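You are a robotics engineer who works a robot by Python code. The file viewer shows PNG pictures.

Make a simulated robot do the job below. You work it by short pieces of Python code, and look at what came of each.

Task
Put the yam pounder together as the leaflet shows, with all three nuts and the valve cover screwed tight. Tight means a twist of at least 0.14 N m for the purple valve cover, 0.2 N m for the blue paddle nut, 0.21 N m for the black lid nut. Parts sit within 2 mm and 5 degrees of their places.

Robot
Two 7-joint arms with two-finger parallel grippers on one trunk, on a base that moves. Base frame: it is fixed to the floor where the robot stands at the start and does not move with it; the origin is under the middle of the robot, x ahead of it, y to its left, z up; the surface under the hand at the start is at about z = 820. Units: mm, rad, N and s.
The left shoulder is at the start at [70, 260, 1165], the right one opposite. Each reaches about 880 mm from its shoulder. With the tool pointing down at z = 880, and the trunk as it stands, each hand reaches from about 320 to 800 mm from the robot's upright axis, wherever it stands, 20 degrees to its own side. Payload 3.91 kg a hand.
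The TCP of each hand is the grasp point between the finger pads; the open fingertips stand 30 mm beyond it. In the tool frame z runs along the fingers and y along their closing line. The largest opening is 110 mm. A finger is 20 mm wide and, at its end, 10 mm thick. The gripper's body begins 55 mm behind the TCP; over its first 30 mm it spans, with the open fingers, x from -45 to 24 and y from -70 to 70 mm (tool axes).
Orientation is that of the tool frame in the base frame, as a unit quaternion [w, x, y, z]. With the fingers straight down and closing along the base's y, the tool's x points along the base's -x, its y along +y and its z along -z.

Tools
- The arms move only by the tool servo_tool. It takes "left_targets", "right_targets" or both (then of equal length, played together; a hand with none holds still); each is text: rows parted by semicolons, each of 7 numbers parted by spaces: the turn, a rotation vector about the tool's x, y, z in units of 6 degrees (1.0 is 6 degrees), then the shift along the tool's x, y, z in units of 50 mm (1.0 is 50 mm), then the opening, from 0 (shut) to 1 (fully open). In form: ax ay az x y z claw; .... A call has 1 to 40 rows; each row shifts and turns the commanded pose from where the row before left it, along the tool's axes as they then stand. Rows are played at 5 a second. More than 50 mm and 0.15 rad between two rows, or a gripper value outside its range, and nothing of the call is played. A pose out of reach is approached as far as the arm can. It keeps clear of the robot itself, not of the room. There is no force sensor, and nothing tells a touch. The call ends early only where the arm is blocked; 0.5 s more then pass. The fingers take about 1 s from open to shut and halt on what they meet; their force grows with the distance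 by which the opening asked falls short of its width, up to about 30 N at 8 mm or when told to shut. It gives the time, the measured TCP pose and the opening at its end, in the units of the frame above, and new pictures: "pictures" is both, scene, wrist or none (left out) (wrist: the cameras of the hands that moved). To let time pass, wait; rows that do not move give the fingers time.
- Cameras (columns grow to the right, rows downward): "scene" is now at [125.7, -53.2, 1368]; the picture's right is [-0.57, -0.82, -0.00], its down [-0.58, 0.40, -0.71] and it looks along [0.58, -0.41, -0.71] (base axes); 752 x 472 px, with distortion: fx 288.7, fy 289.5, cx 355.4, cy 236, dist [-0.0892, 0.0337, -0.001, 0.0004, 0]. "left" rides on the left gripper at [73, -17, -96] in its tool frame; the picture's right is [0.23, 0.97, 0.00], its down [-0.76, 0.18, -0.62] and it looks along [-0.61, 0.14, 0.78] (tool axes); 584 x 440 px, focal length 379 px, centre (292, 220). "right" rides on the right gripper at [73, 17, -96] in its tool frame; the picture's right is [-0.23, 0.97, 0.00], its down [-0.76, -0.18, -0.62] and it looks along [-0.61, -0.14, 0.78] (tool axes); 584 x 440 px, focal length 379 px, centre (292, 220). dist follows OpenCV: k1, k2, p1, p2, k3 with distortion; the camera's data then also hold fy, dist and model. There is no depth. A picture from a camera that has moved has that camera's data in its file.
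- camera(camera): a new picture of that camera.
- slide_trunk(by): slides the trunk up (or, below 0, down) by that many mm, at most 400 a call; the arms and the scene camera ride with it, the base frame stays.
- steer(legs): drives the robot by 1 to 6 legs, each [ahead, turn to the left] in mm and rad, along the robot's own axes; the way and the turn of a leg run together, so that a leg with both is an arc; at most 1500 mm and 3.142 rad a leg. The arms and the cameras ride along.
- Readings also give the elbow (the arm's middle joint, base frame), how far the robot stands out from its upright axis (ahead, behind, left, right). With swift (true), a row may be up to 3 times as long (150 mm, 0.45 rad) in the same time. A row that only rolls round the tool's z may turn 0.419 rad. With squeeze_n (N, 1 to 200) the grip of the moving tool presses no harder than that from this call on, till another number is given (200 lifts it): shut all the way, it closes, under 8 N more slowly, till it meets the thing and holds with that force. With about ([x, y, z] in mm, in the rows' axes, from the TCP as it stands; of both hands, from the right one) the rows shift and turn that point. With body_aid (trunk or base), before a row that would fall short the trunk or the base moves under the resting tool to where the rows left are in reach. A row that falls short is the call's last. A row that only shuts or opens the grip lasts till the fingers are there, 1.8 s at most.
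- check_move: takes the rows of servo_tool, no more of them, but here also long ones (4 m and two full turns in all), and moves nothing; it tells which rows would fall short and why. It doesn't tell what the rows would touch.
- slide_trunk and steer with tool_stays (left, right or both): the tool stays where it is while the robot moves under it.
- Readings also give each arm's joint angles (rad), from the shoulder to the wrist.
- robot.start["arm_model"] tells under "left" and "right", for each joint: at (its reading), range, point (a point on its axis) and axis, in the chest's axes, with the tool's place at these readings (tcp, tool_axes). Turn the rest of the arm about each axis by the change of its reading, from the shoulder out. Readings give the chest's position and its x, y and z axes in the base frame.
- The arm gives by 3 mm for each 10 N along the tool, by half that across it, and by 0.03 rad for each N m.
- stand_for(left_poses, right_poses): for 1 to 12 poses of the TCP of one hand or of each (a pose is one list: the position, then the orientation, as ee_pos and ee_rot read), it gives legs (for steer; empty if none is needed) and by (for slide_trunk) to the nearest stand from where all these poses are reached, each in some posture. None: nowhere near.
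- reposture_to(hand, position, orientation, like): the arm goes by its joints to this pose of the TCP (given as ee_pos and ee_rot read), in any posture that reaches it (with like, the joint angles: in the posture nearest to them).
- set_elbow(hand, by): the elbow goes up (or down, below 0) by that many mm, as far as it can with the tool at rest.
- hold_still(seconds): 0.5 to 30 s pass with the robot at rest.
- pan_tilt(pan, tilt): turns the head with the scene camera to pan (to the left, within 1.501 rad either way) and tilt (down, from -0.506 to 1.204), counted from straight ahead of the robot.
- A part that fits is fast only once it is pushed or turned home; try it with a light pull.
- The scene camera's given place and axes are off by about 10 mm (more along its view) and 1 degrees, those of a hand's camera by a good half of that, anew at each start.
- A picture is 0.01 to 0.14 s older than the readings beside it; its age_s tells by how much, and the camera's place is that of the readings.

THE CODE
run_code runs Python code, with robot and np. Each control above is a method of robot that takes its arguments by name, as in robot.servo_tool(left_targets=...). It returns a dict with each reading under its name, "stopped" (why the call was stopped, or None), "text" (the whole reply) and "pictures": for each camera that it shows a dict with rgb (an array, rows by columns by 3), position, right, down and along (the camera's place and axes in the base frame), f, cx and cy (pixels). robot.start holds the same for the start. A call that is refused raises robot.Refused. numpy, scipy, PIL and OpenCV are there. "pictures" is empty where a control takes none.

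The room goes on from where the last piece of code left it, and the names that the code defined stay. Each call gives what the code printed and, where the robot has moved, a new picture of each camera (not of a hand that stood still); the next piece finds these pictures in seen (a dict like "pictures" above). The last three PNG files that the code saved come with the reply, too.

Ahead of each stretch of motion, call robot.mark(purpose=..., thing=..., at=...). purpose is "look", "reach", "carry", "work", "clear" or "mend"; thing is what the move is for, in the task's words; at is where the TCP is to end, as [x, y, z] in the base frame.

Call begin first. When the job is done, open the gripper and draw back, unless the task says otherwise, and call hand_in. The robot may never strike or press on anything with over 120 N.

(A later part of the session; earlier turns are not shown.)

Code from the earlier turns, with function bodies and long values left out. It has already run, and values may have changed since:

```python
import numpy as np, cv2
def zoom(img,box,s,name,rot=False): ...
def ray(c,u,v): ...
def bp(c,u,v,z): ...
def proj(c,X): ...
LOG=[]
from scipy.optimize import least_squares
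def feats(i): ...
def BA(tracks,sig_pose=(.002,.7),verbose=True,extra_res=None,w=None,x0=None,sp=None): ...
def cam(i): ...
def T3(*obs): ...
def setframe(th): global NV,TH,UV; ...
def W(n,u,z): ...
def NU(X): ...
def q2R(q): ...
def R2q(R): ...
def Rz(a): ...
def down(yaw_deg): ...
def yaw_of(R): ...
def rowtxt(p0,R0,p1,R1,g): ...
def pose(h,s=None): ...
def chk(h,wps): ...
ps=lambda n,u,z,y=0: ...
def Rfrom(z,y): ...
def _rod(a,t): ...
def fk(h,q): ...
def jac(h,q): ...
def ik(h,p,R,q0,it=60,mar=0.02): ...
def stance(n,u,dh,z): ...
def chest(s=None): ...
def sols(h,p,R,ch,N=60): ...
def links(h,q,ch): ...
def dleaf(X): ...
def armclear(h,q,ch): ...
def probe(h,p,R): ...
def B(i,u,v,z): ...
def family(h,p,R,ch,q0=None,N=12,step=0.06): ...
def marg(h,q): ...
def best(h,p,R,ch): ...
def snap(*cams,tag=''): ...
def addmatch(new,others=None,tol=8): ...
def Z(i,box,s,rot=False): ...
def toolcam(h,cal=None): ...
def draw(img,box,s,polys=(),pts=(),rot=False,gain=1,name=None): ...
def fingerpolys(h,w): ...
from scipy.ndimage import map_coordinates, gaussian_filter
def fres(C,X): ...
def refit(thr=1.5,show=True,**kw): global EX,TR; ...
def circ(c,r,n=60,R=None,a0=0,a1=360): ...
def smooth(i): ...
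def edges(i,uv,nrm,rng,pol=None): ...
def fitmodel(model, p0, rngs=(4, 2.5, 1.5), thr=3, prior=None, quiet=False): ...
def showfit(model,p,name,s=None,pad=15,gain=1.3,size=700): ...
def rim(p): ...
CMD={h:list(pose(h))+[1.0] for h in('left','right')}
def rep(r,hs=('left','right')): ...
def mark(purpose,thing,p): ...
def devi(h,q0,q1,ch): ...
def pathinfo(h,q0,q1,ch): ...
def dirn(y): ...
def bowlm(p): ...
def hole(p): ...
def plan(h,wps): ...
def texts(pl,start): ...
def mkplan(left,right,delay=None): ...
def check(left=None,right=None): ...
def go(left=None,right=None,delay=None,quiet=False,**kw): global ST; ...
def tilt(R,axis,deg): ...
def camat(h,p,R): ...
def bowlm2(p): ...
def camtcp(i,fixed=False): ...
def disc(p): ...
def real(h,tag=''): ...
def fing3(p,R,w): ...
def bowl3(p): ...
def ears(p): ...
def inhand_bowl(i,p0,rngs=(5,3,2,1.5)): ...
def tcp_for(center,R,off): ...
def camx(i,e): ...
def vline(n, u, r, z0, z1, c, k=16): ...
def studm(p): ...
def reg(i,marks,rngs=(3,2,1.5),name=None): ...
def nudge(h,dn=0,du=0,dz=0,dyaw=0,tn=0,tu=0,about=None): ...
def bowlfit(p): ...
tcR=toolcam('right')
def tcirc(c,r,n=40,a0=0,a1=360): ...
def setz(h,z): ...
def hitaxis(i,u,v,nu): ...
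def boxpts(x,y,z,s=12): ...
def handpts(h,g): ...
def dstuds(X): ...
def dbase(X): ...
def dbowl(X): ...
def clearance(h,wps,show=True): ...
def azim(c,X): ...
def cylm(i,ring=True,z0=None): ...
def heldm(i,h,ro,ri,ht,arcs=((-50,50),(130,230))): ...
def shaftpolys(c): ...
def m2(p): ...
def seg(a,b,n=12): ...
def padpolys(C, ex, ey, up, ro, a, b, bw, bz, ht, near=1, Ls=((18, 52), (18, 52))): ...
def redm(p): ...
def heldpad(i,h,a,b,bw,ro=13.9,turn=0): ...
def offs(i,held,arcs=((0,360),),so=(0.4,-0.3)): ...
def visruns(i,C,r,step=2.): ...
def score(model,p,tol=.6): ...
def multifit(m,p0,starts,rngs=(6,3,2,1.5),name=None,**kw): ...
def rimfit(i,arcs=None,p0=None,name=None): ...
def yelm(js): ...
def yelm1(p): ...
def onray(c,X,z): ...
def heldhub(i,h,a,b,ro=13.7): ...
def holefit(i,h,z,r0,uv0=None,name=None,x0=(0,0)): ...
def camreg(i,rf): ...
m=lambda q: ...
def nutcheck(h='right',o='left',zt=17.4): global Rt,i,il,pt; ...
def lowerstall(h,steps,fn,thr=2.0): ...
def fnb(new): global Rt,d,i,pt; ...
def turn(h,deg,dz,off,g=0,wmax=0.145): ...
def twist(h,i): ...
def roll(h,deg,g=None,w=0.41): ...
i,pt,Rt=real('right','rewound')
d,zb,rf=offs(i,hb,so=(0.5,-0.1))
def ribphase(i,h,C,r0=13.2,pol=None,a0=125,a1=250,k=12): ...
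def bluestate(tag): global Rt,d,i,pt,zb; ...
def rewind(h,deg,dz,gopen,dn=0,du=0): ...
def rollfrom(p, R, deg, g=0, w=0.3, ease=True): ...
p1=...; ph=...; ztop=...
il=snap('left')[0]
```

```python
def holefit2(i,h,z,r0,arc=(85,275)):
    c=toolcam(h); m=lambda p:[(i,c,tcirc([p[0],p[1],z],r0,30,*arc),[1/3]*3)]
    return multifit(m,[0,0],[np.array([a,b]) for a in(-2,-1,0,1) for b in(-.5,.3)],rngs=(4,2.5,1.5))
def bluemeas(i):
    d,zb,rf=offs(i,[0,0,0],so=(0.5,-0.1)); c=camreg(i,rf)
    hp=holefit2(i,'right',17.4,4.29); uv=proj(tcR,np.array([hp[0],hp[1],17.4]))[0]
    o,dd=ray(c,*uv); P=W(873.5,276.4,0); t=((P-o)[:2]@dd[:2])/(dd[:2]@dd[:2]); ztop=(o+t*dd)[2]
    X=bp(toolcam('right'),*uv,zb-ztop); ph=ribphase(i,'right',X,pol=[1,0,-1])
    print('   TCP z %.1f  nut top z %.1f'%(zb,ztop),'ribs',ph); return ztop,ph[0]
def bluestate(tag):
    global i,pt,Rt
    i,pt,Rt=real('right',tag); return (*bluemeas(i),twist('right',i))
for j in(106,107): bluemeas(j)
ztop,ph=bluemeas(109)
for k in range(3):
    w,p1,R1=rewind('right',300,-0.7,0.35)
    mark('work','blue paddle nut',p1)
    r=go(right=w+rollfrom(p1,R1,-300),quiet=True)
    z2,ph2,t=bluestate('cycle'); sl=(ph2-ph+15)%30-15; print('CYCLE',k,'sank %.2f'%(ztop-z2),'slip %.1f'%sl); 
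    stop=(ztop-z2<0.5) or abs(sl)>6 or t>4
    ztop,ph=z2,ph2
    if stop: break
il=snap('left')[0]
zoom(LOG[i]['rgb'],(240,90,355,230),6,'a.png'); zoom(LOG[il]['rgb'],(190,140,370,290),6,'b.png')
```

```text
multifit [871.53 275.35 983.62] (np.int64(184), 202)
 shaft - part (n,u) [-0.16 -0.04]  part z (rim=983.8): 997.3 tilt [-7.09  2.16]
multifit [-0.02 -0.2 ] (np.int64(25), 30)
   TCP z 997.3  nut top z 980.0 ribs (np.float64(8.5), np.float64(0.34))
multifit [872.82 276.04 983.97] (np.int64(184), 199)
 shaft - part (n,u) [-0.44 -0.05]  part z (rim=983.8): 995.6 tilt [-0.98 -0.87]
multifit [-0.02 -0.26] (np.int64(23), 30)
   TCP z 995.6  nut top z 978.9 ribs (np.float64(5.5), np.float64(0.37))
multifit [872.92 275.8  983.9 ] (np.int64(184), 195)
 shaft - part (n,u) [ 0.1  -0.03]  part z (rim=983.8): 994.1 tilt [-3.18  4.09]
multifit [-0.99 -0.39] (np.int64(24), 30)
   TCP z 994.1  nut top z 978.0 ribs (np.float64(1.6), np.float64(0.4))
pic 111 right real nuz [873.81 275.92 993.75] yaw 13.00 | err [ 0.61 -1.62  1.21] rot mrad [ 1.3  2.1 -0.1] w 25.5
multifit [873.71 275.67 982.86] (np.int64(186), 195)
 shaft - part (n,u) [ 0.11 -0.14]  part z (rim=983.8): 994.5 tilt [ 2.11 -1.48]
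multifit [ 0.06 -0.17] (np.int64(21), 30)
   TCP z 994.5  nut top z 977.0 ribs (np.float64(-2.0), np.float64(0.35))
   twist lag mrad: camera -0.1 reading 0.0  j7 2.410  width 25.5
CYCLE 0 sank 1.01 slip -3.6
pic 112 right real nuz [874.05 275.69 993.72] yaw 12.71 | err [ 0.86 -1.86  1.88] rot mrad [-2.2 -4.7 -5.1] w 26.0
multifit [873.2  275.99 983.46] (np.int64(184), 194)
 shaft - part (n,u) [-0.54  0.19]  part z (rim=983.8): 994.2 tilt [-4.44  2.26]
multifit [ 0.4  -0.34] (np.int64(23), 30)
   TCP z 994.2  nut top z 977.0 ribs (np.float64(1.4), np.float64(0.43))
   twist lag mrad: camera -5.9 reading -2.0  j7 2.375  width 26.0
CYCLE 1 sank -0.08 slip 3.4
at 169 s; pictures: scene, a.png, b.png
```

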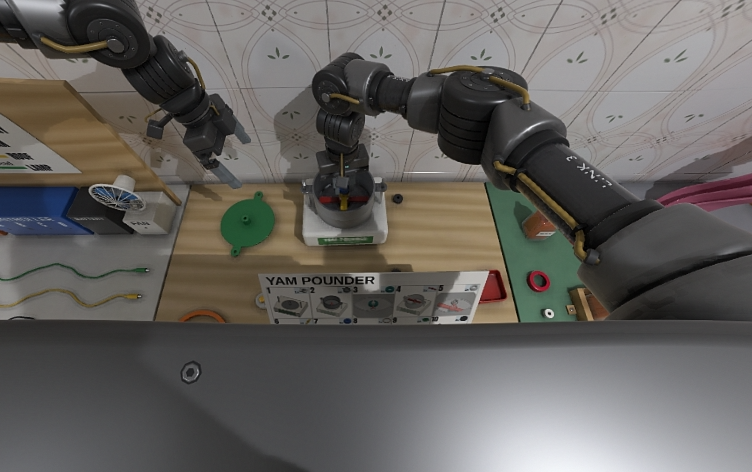

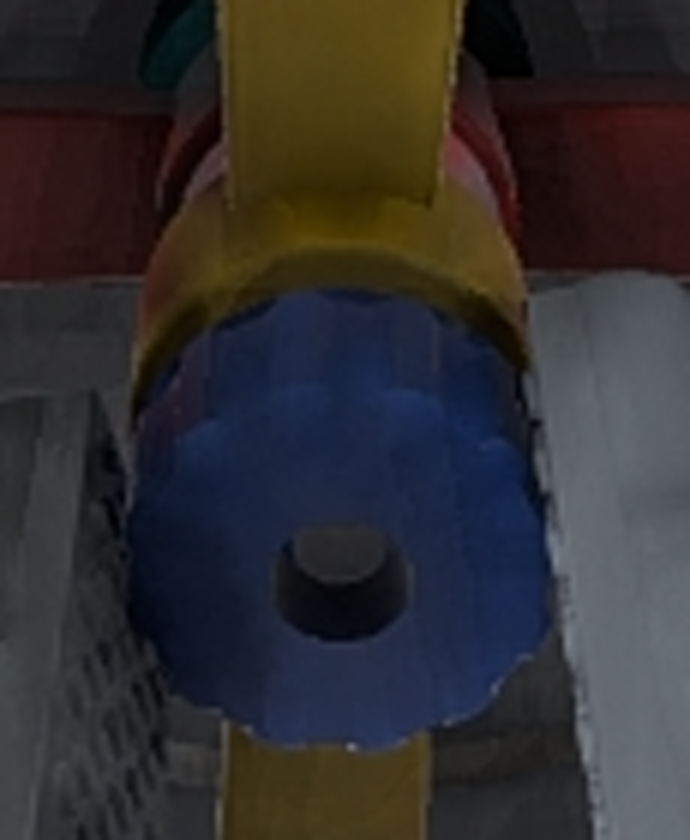

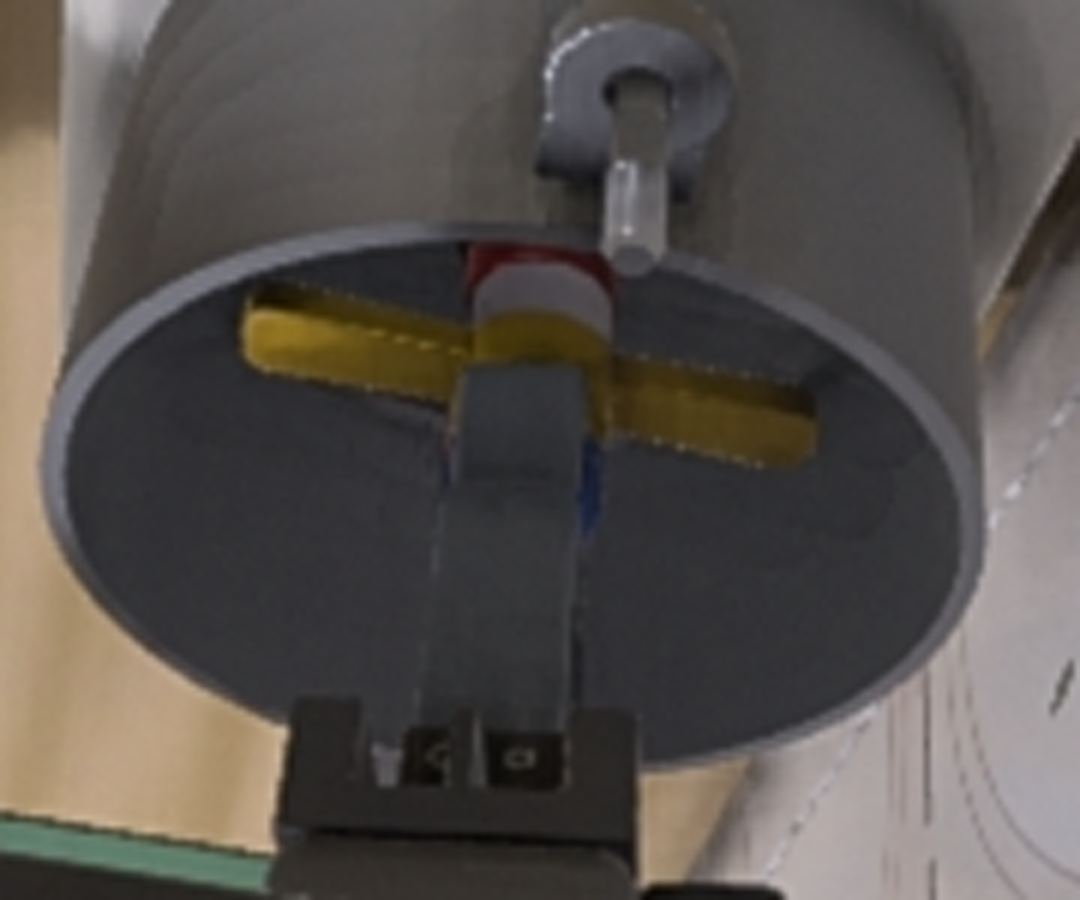

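```python
def bladeyaw(i):
    d,zb,rf=offs(i,[0,0,0],so=(0.5,-0.1)); return rf
r=go(right=[(None,None,0)],squeeze_n=200,quiet=True)
z1,ph1,t=bluestate('full squeeze')
p1,R1,_=CMD['right']
r=go(right=rollfrom(p1,R1,-12,w=0.07,ease=False),quiet=True)
z2,ph2,t=bluestate('tighten'); print('slip',(ph2-ph1+15)%30-15)
il,isc=snap('left','scene')
zoom(LOG[i]['rgb'],(240,90,355,230),6,'a.png'); zoom(LOG[il]['rgb'],(190,60,400,300),5,'b.png')
```

```text
pic 114 right real nuz [874.13 275.71 993.71] yaw 12.70 | err [ 0.93 -1.83  1.87] rot mrad [-2.4 -4.7 -5.3] w 25.1
multifit [873.15 275.95 983.45] (np.int64(185), 194)
 shaft - part (n,u) [-0.68  0.15]  part z (rim=983.8): 994.2 tilt [-4.5   2.55]
multifit [ 0.52 -0.3 ] (np.int64(23), 30)
   TCP z 994.2  nut top z 977.0 ribs (np.float64(0.9), np.float64(0.41))
   twist lag mrad: camera -6.1 reading -2.0  j7 2.375  width 25.1
pic 115 right real nuz [873.63 276.36 993.17] yaw 1.35 | err [ 0.44 -1.18  1.33] rot mrad [ 1.2 -0.1  6. ] w 25.2
multifit [872.87 276.31 982.81] (np.int64(183), 193)
 shaft - part (n,u) [-0.19 -0.13]  part z (rim=983.8): 994.2 tilt [-0.63 -1.36]
multifit [ 0.05 -0.21] (np.int64(27), 30)
   TCP z 994.2  nut top z 977.1 ribs (np.float64(-4.0), np.float64(0.32))
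   twist lag mrad: camera 5.5 reading 8.2  j7 2.559  width 25.2
slip -4.9
at 171 s; pictures: scene, right, a.png, b.png
```

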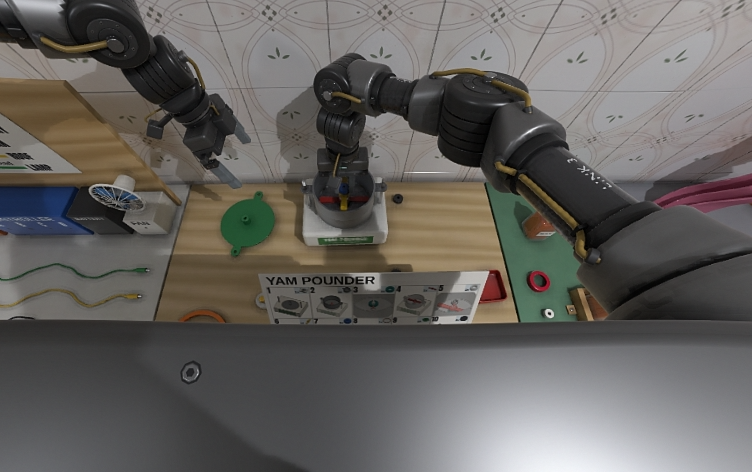

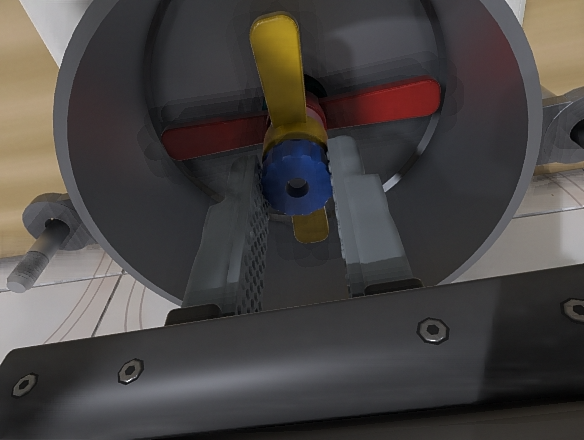

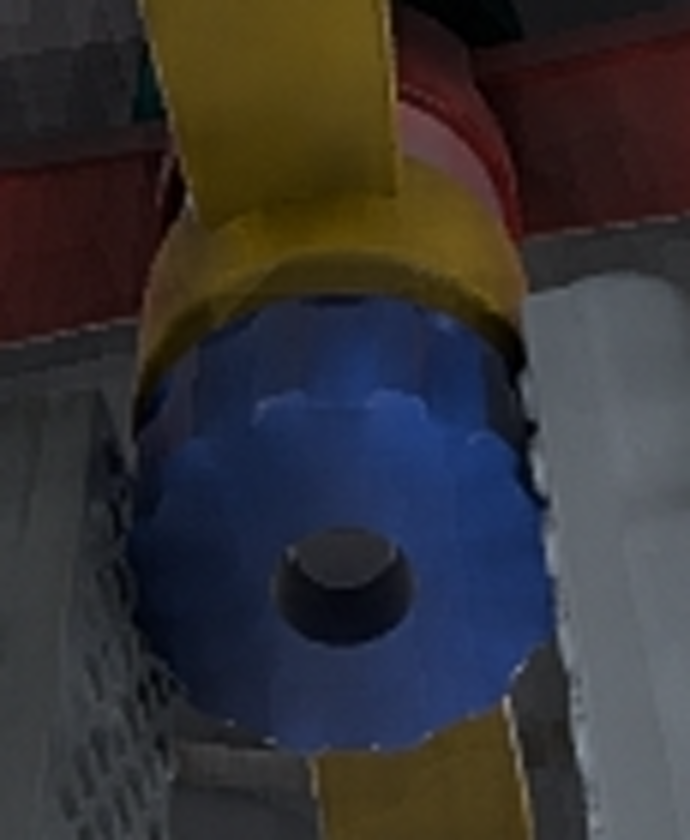

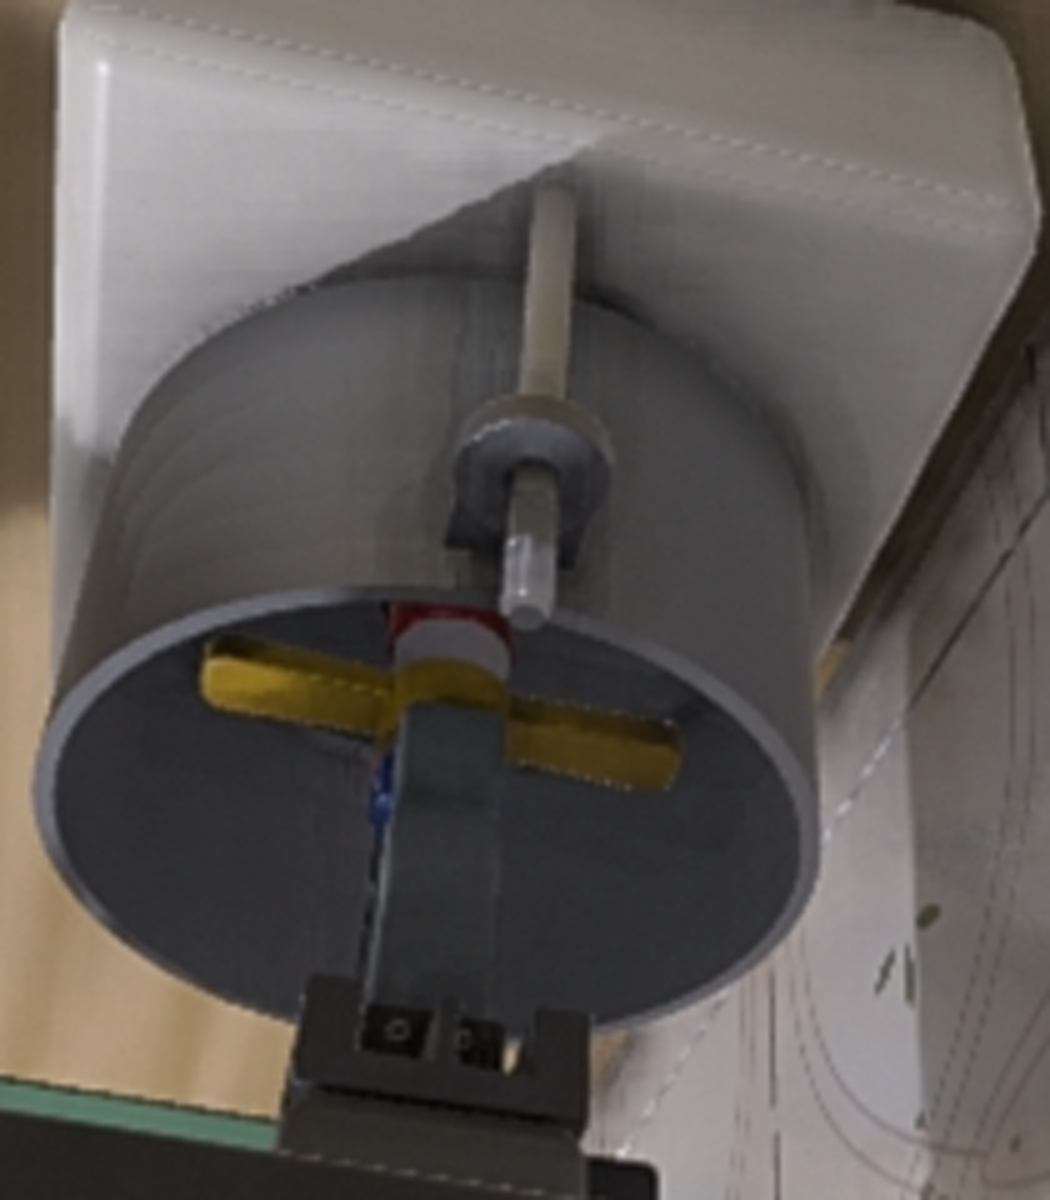

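```python
p1,R1,_=CMD['right']; ph1=ph2
r=go(right=rollfrom(p1,R1,-12,w=0.07,ease=False),quiet=True)
z2,ph2,t=bluestate('tighten'); print('slip',(ph2-ph1+15)%30-15)
il,isc=snap('left','scene')
zoom(LOG[i]['rgb'],(240,90,355,230),6,'a.png'); zoom(LOG[il]['rgb'],(190,60,400,300),5,'b.png')
print([l for l in r['text'].split('\n') if 'allow' in l])
```

```text
pic 118 right real nuz [874.23 277.22 993.57] yaw -10.79 | err [ 1.03 -0.33  1.73] rot mrad [-0.9  0.6  3.6] w 26.1
multifit [872.87 277.38 983.32] (np.int64(180), 194)
 shaft - part (n,u) [-0.79 -0.11]  part z (rim=983.8): 994.2 tilt [0.19 0.64]
multifit [ 0.69 -0.21] (np.int64(28), 30)
   TCP z 994.2  nut top z 977.0 ribs (np.float64(-13.9), np.float64(0.38))
   twist lag mrad: camera 3.5 reading 4.4  j7 2.749  width 26.1
slip -9.9
["right joints allow a turn about the tool's z of: [0.175, -6.283]"]
at 171 s; pictures: scene, right, a.png, b.png
```

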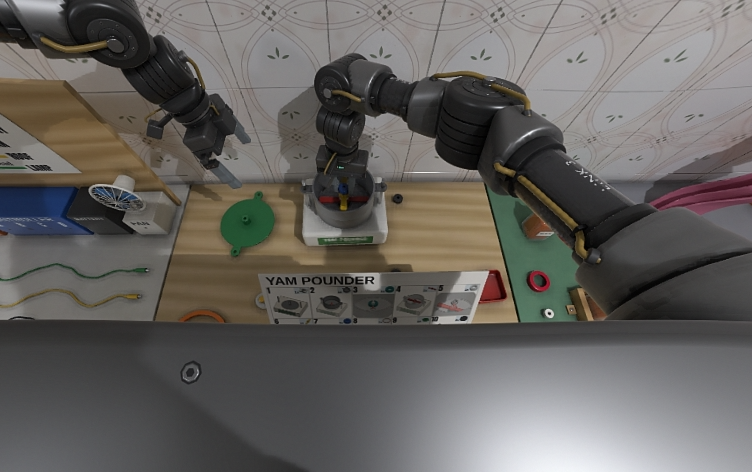

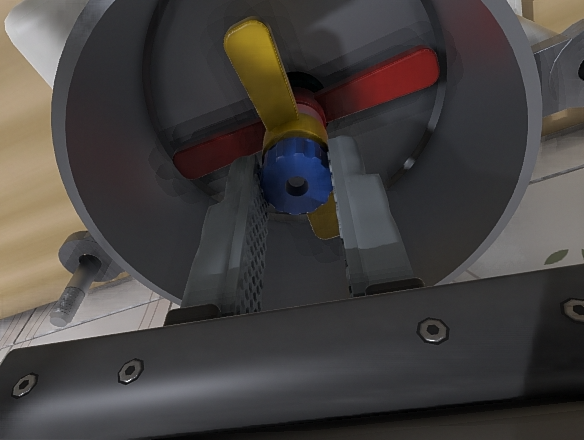

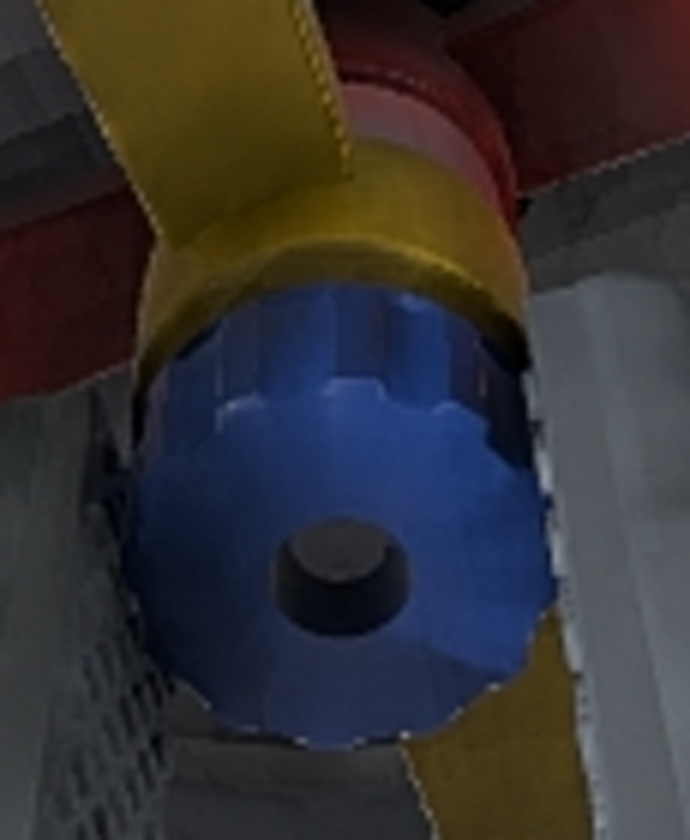

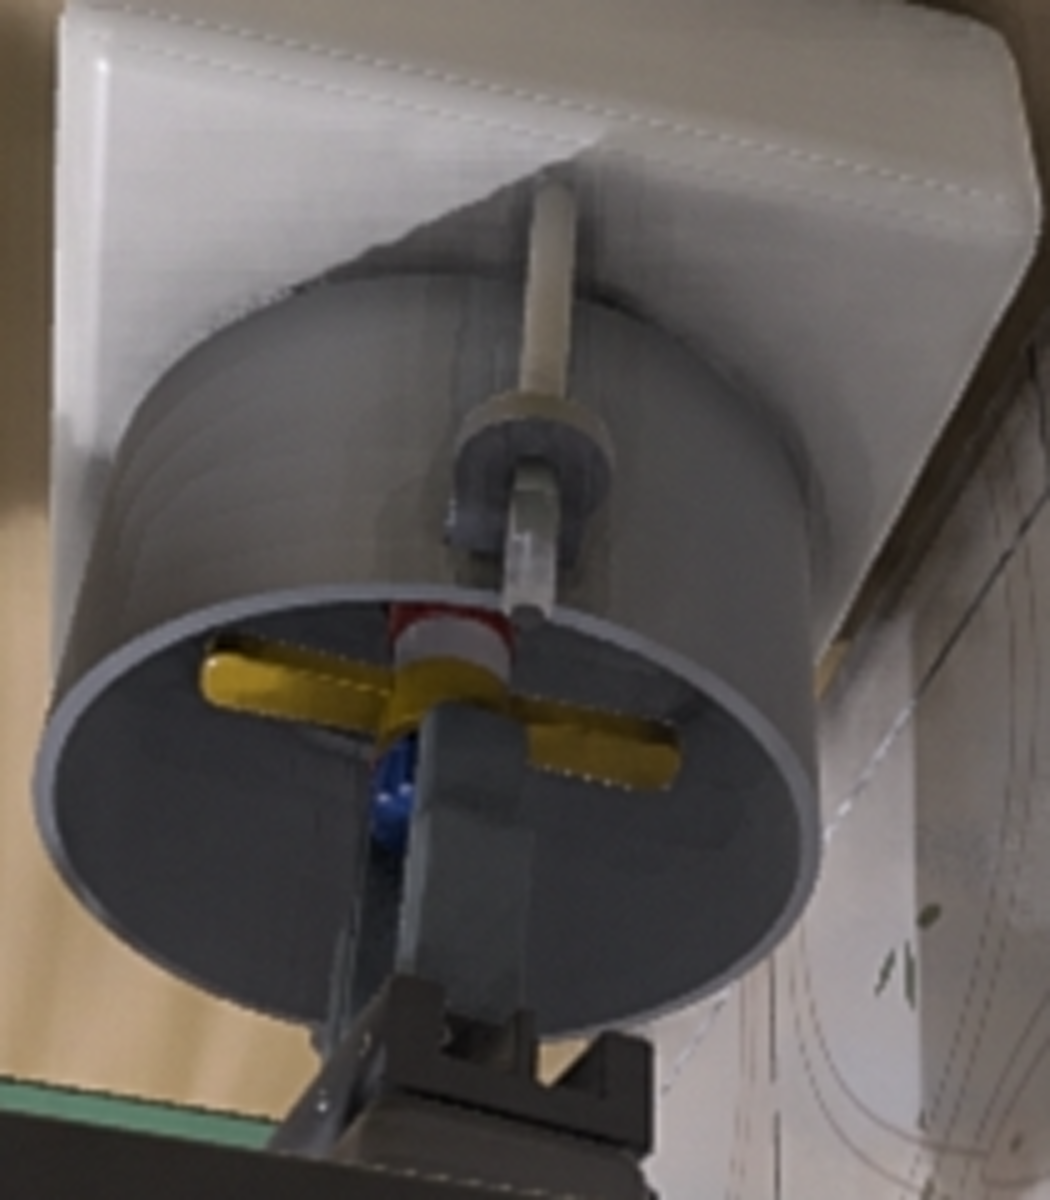

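```python
import inspect
names=['go','check','clearance','mark','setz','nudge','tcp_for','tilt','real','snap','cam','camtcp','toolcam','proj','bp','B','T3','tri','Z','zoom','draw','circ','tcirc','seg','vline','fitmodel','multifit','showfit','cylm','heldm','holefit','holefit2','onray','rimfit','offs','camreg','reg','lowerstall','turn','roll','rewind','rollfrom','twist','ribphase','best','family','armclear','chest','rep','down','dirn','W','NU']
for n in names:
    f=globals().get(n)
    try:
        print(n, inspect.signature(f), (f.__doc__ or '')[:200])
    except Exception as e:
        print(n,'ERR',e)
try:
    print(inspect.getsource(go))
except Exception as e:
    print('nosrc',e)
ids=snap('scene','left','right')
print(ids)
for k,i_ in enumerate(ids):
    from PIL import Image
    Image.fromarray(LOG[i_]['rgb'] if isinstance(LOG[i_],dict) and 'rgb' in LOG[i_] else LOG[i_][1]['rgb']).save(f'/tmp/s{k}.png')
print(CMD)
```

```text
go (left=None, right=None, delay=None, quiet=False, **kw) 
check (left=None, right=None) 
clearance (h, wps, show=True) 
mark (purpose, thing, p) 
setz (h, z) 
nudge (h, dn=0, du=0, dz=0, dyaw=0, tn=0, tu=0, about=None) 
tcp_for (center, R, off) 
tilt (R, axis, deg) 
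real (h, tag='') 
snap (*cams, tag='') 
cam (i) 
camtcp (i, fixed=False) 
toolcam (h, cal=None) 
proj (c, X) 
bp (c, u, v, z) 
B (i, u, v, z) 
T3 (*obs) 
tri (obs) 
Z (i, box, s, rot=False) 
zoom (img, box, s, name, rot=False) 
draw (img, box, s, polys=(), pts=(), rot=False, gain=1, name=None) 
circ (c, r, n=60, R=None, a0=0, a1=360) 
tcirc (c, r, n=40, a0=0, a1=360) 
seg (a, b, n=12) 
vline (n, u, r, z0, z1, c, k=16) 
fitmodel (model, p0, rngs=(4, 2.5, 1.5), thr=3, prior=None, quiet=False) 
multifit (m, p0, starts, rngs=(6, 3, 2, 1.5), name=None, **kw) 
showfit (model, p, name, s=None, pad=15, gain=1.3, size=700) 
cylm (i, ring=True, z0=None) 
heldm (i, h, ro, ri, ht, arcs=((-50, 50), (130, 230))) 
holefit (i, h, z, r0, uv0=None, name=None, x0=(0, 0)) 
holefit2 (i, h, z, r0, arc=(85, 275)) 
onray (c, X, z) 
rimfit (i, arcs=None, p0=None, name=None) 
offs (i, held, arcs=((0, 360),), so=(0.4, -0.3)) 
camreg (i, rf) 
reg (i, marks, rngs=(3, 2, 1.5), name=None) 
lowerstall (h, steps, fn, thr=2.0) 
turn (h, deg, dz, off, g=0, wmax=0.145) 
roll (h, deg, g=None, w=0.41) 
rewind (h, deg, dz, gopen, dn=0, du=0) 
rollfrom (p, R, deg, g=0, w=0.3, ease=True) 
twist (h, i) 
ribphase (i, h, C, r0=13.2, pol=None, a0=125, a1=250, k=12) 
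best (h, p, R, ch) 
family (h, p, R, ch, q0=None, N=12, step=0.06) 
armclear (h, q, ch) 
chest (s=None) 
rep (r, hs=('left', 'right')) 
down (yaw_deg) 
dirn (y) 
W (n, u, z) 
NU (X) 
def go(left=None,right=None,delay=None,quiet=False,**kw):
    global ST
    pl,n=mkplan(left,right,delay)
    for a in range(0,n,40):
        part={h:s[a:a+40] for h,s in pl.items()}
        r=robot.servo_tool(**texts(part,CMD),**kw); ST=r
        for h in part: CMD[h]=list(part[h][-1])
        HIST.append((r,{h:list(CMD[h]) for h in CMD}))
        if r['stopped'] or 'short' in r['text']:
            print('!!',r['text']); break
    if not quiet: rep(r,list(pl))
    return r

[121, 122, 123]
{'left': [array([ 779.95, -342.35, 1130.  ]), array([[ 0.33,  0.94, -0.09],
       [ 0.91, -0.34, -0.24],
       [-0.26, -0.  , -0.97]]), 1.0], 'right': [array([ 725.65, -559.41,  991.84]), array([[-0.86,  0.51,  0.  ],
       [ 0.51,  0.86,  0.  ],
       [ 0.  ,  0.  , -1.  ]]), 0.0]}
at 171 s; pictures: s0.png, s1.png, s2.png
```

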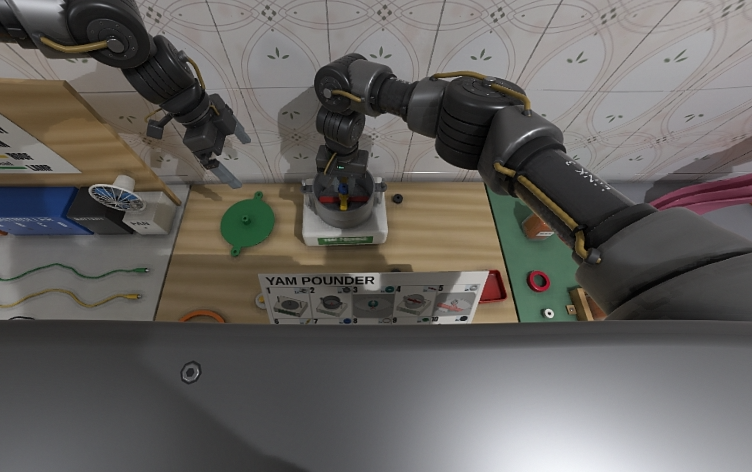

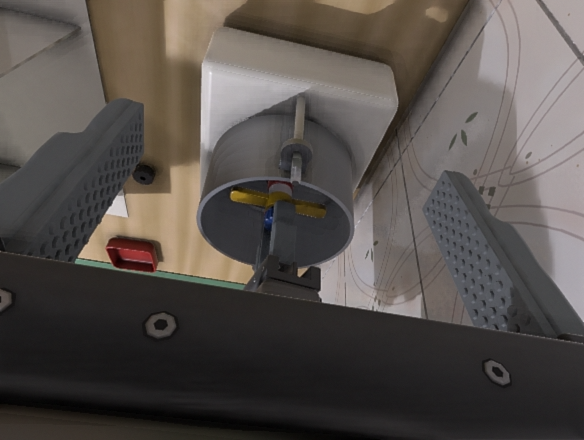

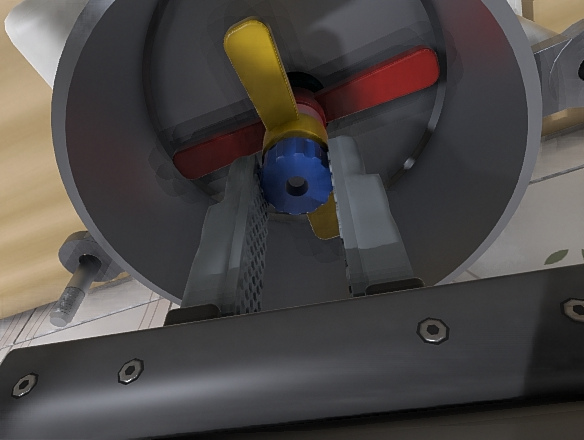

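```python
for k,c in enumerate(LOG[:45]):
    print(k,c['cam'],c.get('tag',''),NU(c['position']).round(),NU(c['along']).round(2))
```

```text
0 scene start [ 136.    7. 1368.] [ 0.68  0.18 -0.71]
1 right start [ 399.  282. 1282.] [ 0.62 -0.08 -0.78]
2 left start [ 373.  -98. 1346.] [ 0.52 -0.34 -0.78]
3 scene high [ 137.    7. 1607.] [ 0.68  0.18 -0.71]
4 left high [ 374.  -96. 1584.] [ 0.52 -0.34 -0.78]
5 right high [ 400.  282. 1521.] [ 0.62 -0.08 -0.78]
6 scene floor [ 113.  -41. 1582.] [ 0.43 -0.16 -0.89]
7 scene stance [ 443.  295. 1582.] [ 0.45  0.01 -0.89]
8 left stance [ 706.  336. 1584.] [ 0.61 -0.13 -0.78]
9 right stance [ 592.  699. 1522.] [ 0.6   0.15 -0.78]
10 right above bowl [ 706.  596. 1196.] [ 0.62  0.04 -0.78]
11 scene above bowl [ 443.  295. 1582.] [ 0.45  0.01 -0.89]
12 left pregrasp bowl [ 842.  -26. 1213.] [ 0.15  0.79 -0.59]
13 right pregrasp bowl [ 780.  488. 1059.] [ 0.62  0.1  -0.78]
14 scene pregrasp bowl [ 442.  295. 1583.] [ 0.45  0.01 -0.89]
15 right over wall [ 733.  471. 1038.] [ 0.62 -0.09 -0.78]
16 left  [ 843.  -26. 1214.] [ 0.14  0.79 -0.59]
17 scene  [ 443.  295. 1583.] [ 0.45  0.01 -0.89]
18 right wait [ 734.  471. 1038.] [ 0.62 -0.09 -0.78]
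19 left  [ 843.  -26. 1214.] [ 0.14  0.79 -0.59]
20 scene  [ 443.  295. 1583.] [ 0.45  0.01 -0.89]
21 right over wall [ 701.  468. 1040.] [ 0.56 -0.28 -0.78]
22 left  [ 843.  -26. 1214.] [ 0.14  0.79 -0.59]
23 right bowl gripped [703. 467. 983.] [ 0.55 -0.28 -0.78]
24 right bowl hover [ 847.  390. 1153.] [-0.27 -0.56 -0.79]
25 left  [ 845.  -26. 1213.] [ 0.14  0.79 -0.6 ]
26 scene  [ 444.  295. 1580.] [ 0.45  0.01 -0.89]
27 right bowl on tip [ 845.  391. 1126.] [-0.28 -0.56 -0.78]
28 left  [ 845.  -26. 1213.] [ 0.14  0.79 -0.6 ]
29 scene  [ 444.  295. 1580.] [ 0.45  0.01 -0.89]
30 right ears above studs [ 845.  391. 1104.] [-0.28 -0.57 -0.78]
31 left  [ 845.  -27. 1213.] [ 0.14  0.79 -0.6 ]
32 scene  [ 444.  295. 1582.] [ 0.45  0.01 -0.89]
33 right bowl down 992 [ 846.  392. 1087.] [-0.27 -0.57 -0.78]
34 right bowl down 968 [ 844.  392. 1063.] [-0.27 -0.57 -0.78]
35 left  [ 845.  -27. 1213.] [ 0.14  0.79 -0.6 ]
36 scene  [ 444.  295. 1582.] [ 0.45  0.01 -0.89]
37 right bowl pressed [ 843.  392. 1064.] [-0.27 -0.56 -0.78]
38 right over teal [ 578.  727. 1021.] [-0.26 -0.57 -0.78]
39 left  [ 844.  -25. 1214.] [ 0.14  0.79 -0.6 ]
40 scene  [ 443.  295. 1580.] [ 0.45  0.01 -0.89]
41 right teal gripped [579. 727. 947.] [-0.27 -0.56 -0.78]
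42 right teal above shaft [ 904.  344. 1143.] [-0.26 -0.57 -0.78]
43 left  [ 844.  -24. 1214.] [ 0.14  0.79 -0.6 ]
44 right teal on tip [ 903.  340. 1089.] [-0.26 -0.57 -0.78]
at 171 s; pictures: none, as the robot has not moved
```

```python
zoom(LOG[1]['rgb'],(0,0,584,440),3,'a.png')
zoom(LOG[4]['rgb'],(0,0,584,440),2,'b.png')
zoom(LOG[2]['rgb'],(0,0,584,440),2,'c.png')
```

```text
at 171 s; pictures: a.png, b.png, c.png
```

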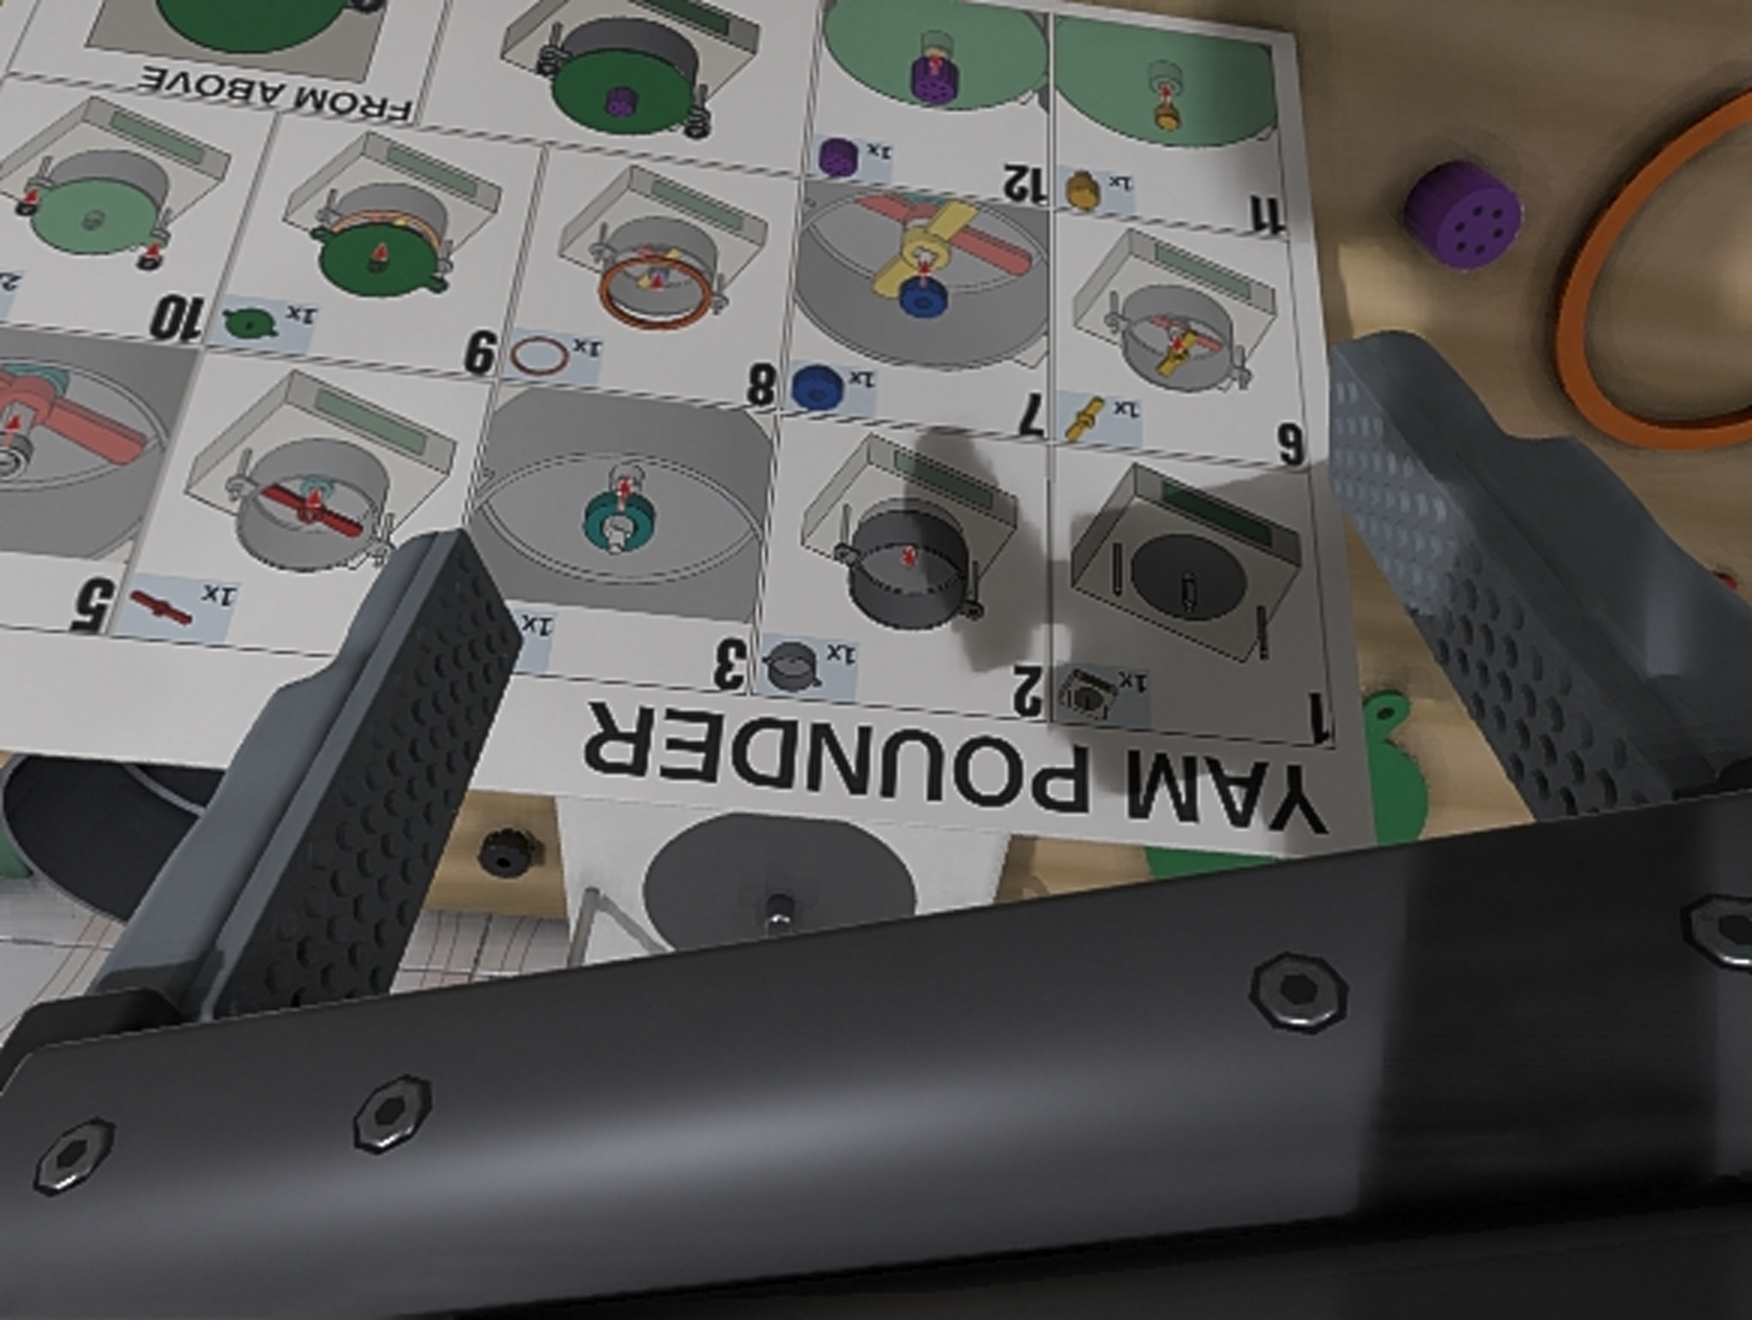

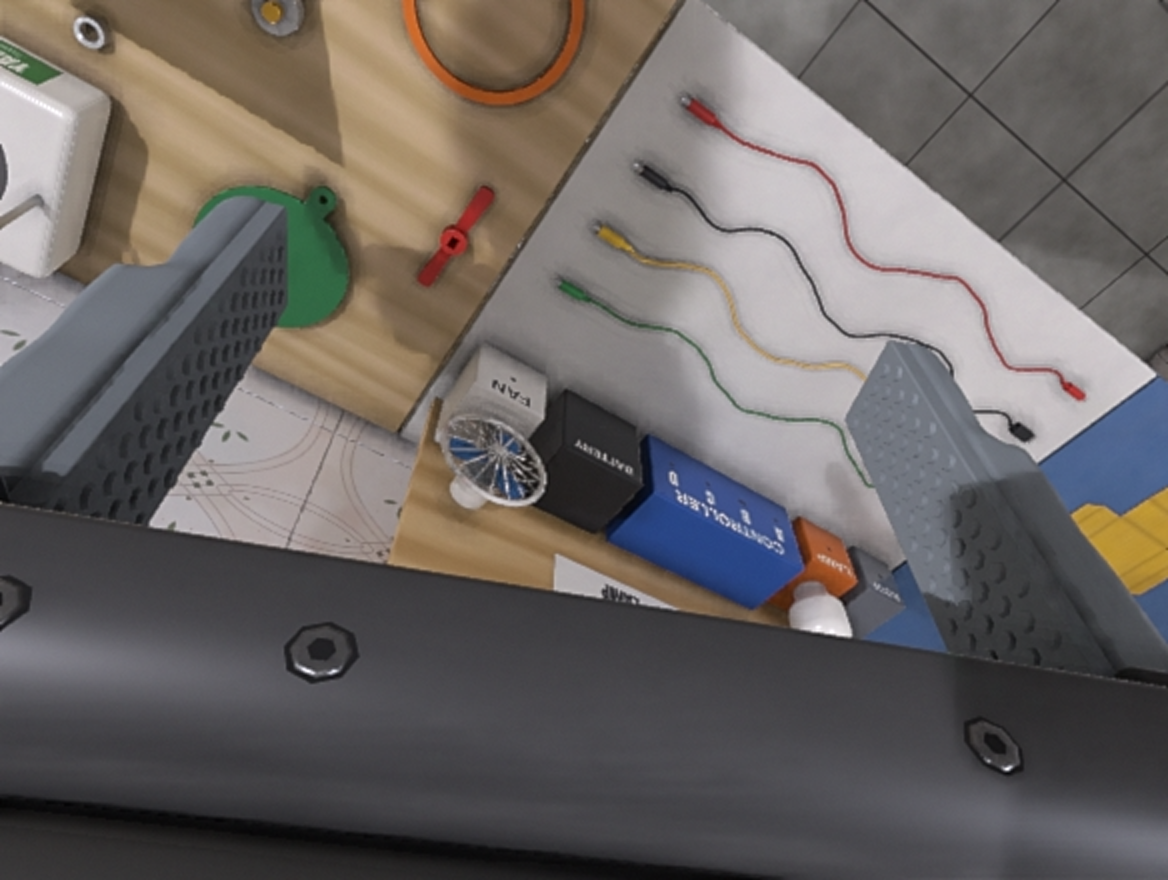

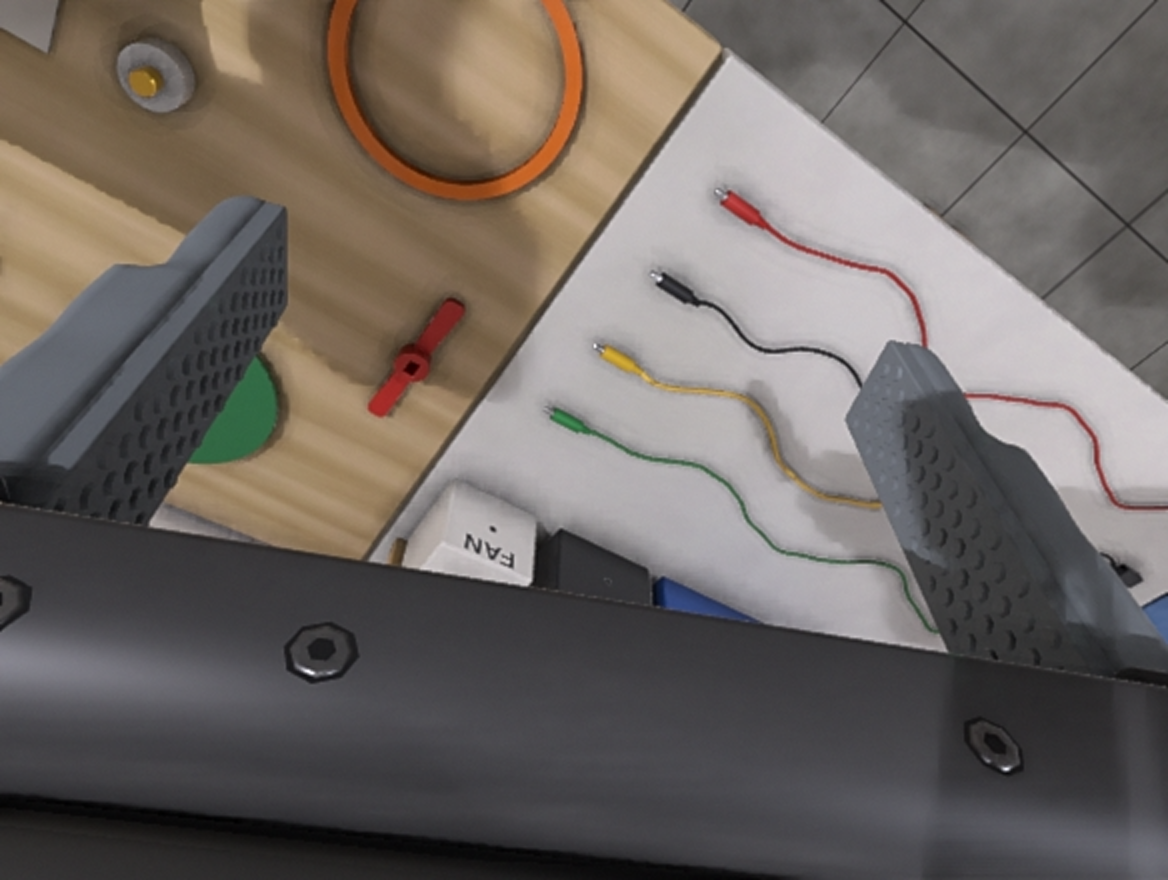

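```python
zoom(LOG[1]['rgb'],(0,0,280,130),7,'a.png',rot=True)
zoom(LOG[1]['rgb'],(260,0,440,85),10,'b.png',rot=True)
zoom(LOG[1]['rgb'],(450,0,584,170),8,'c.png',rot=True)
```

```text
at 171 s; pictures: a.png, b.png, c.png
```

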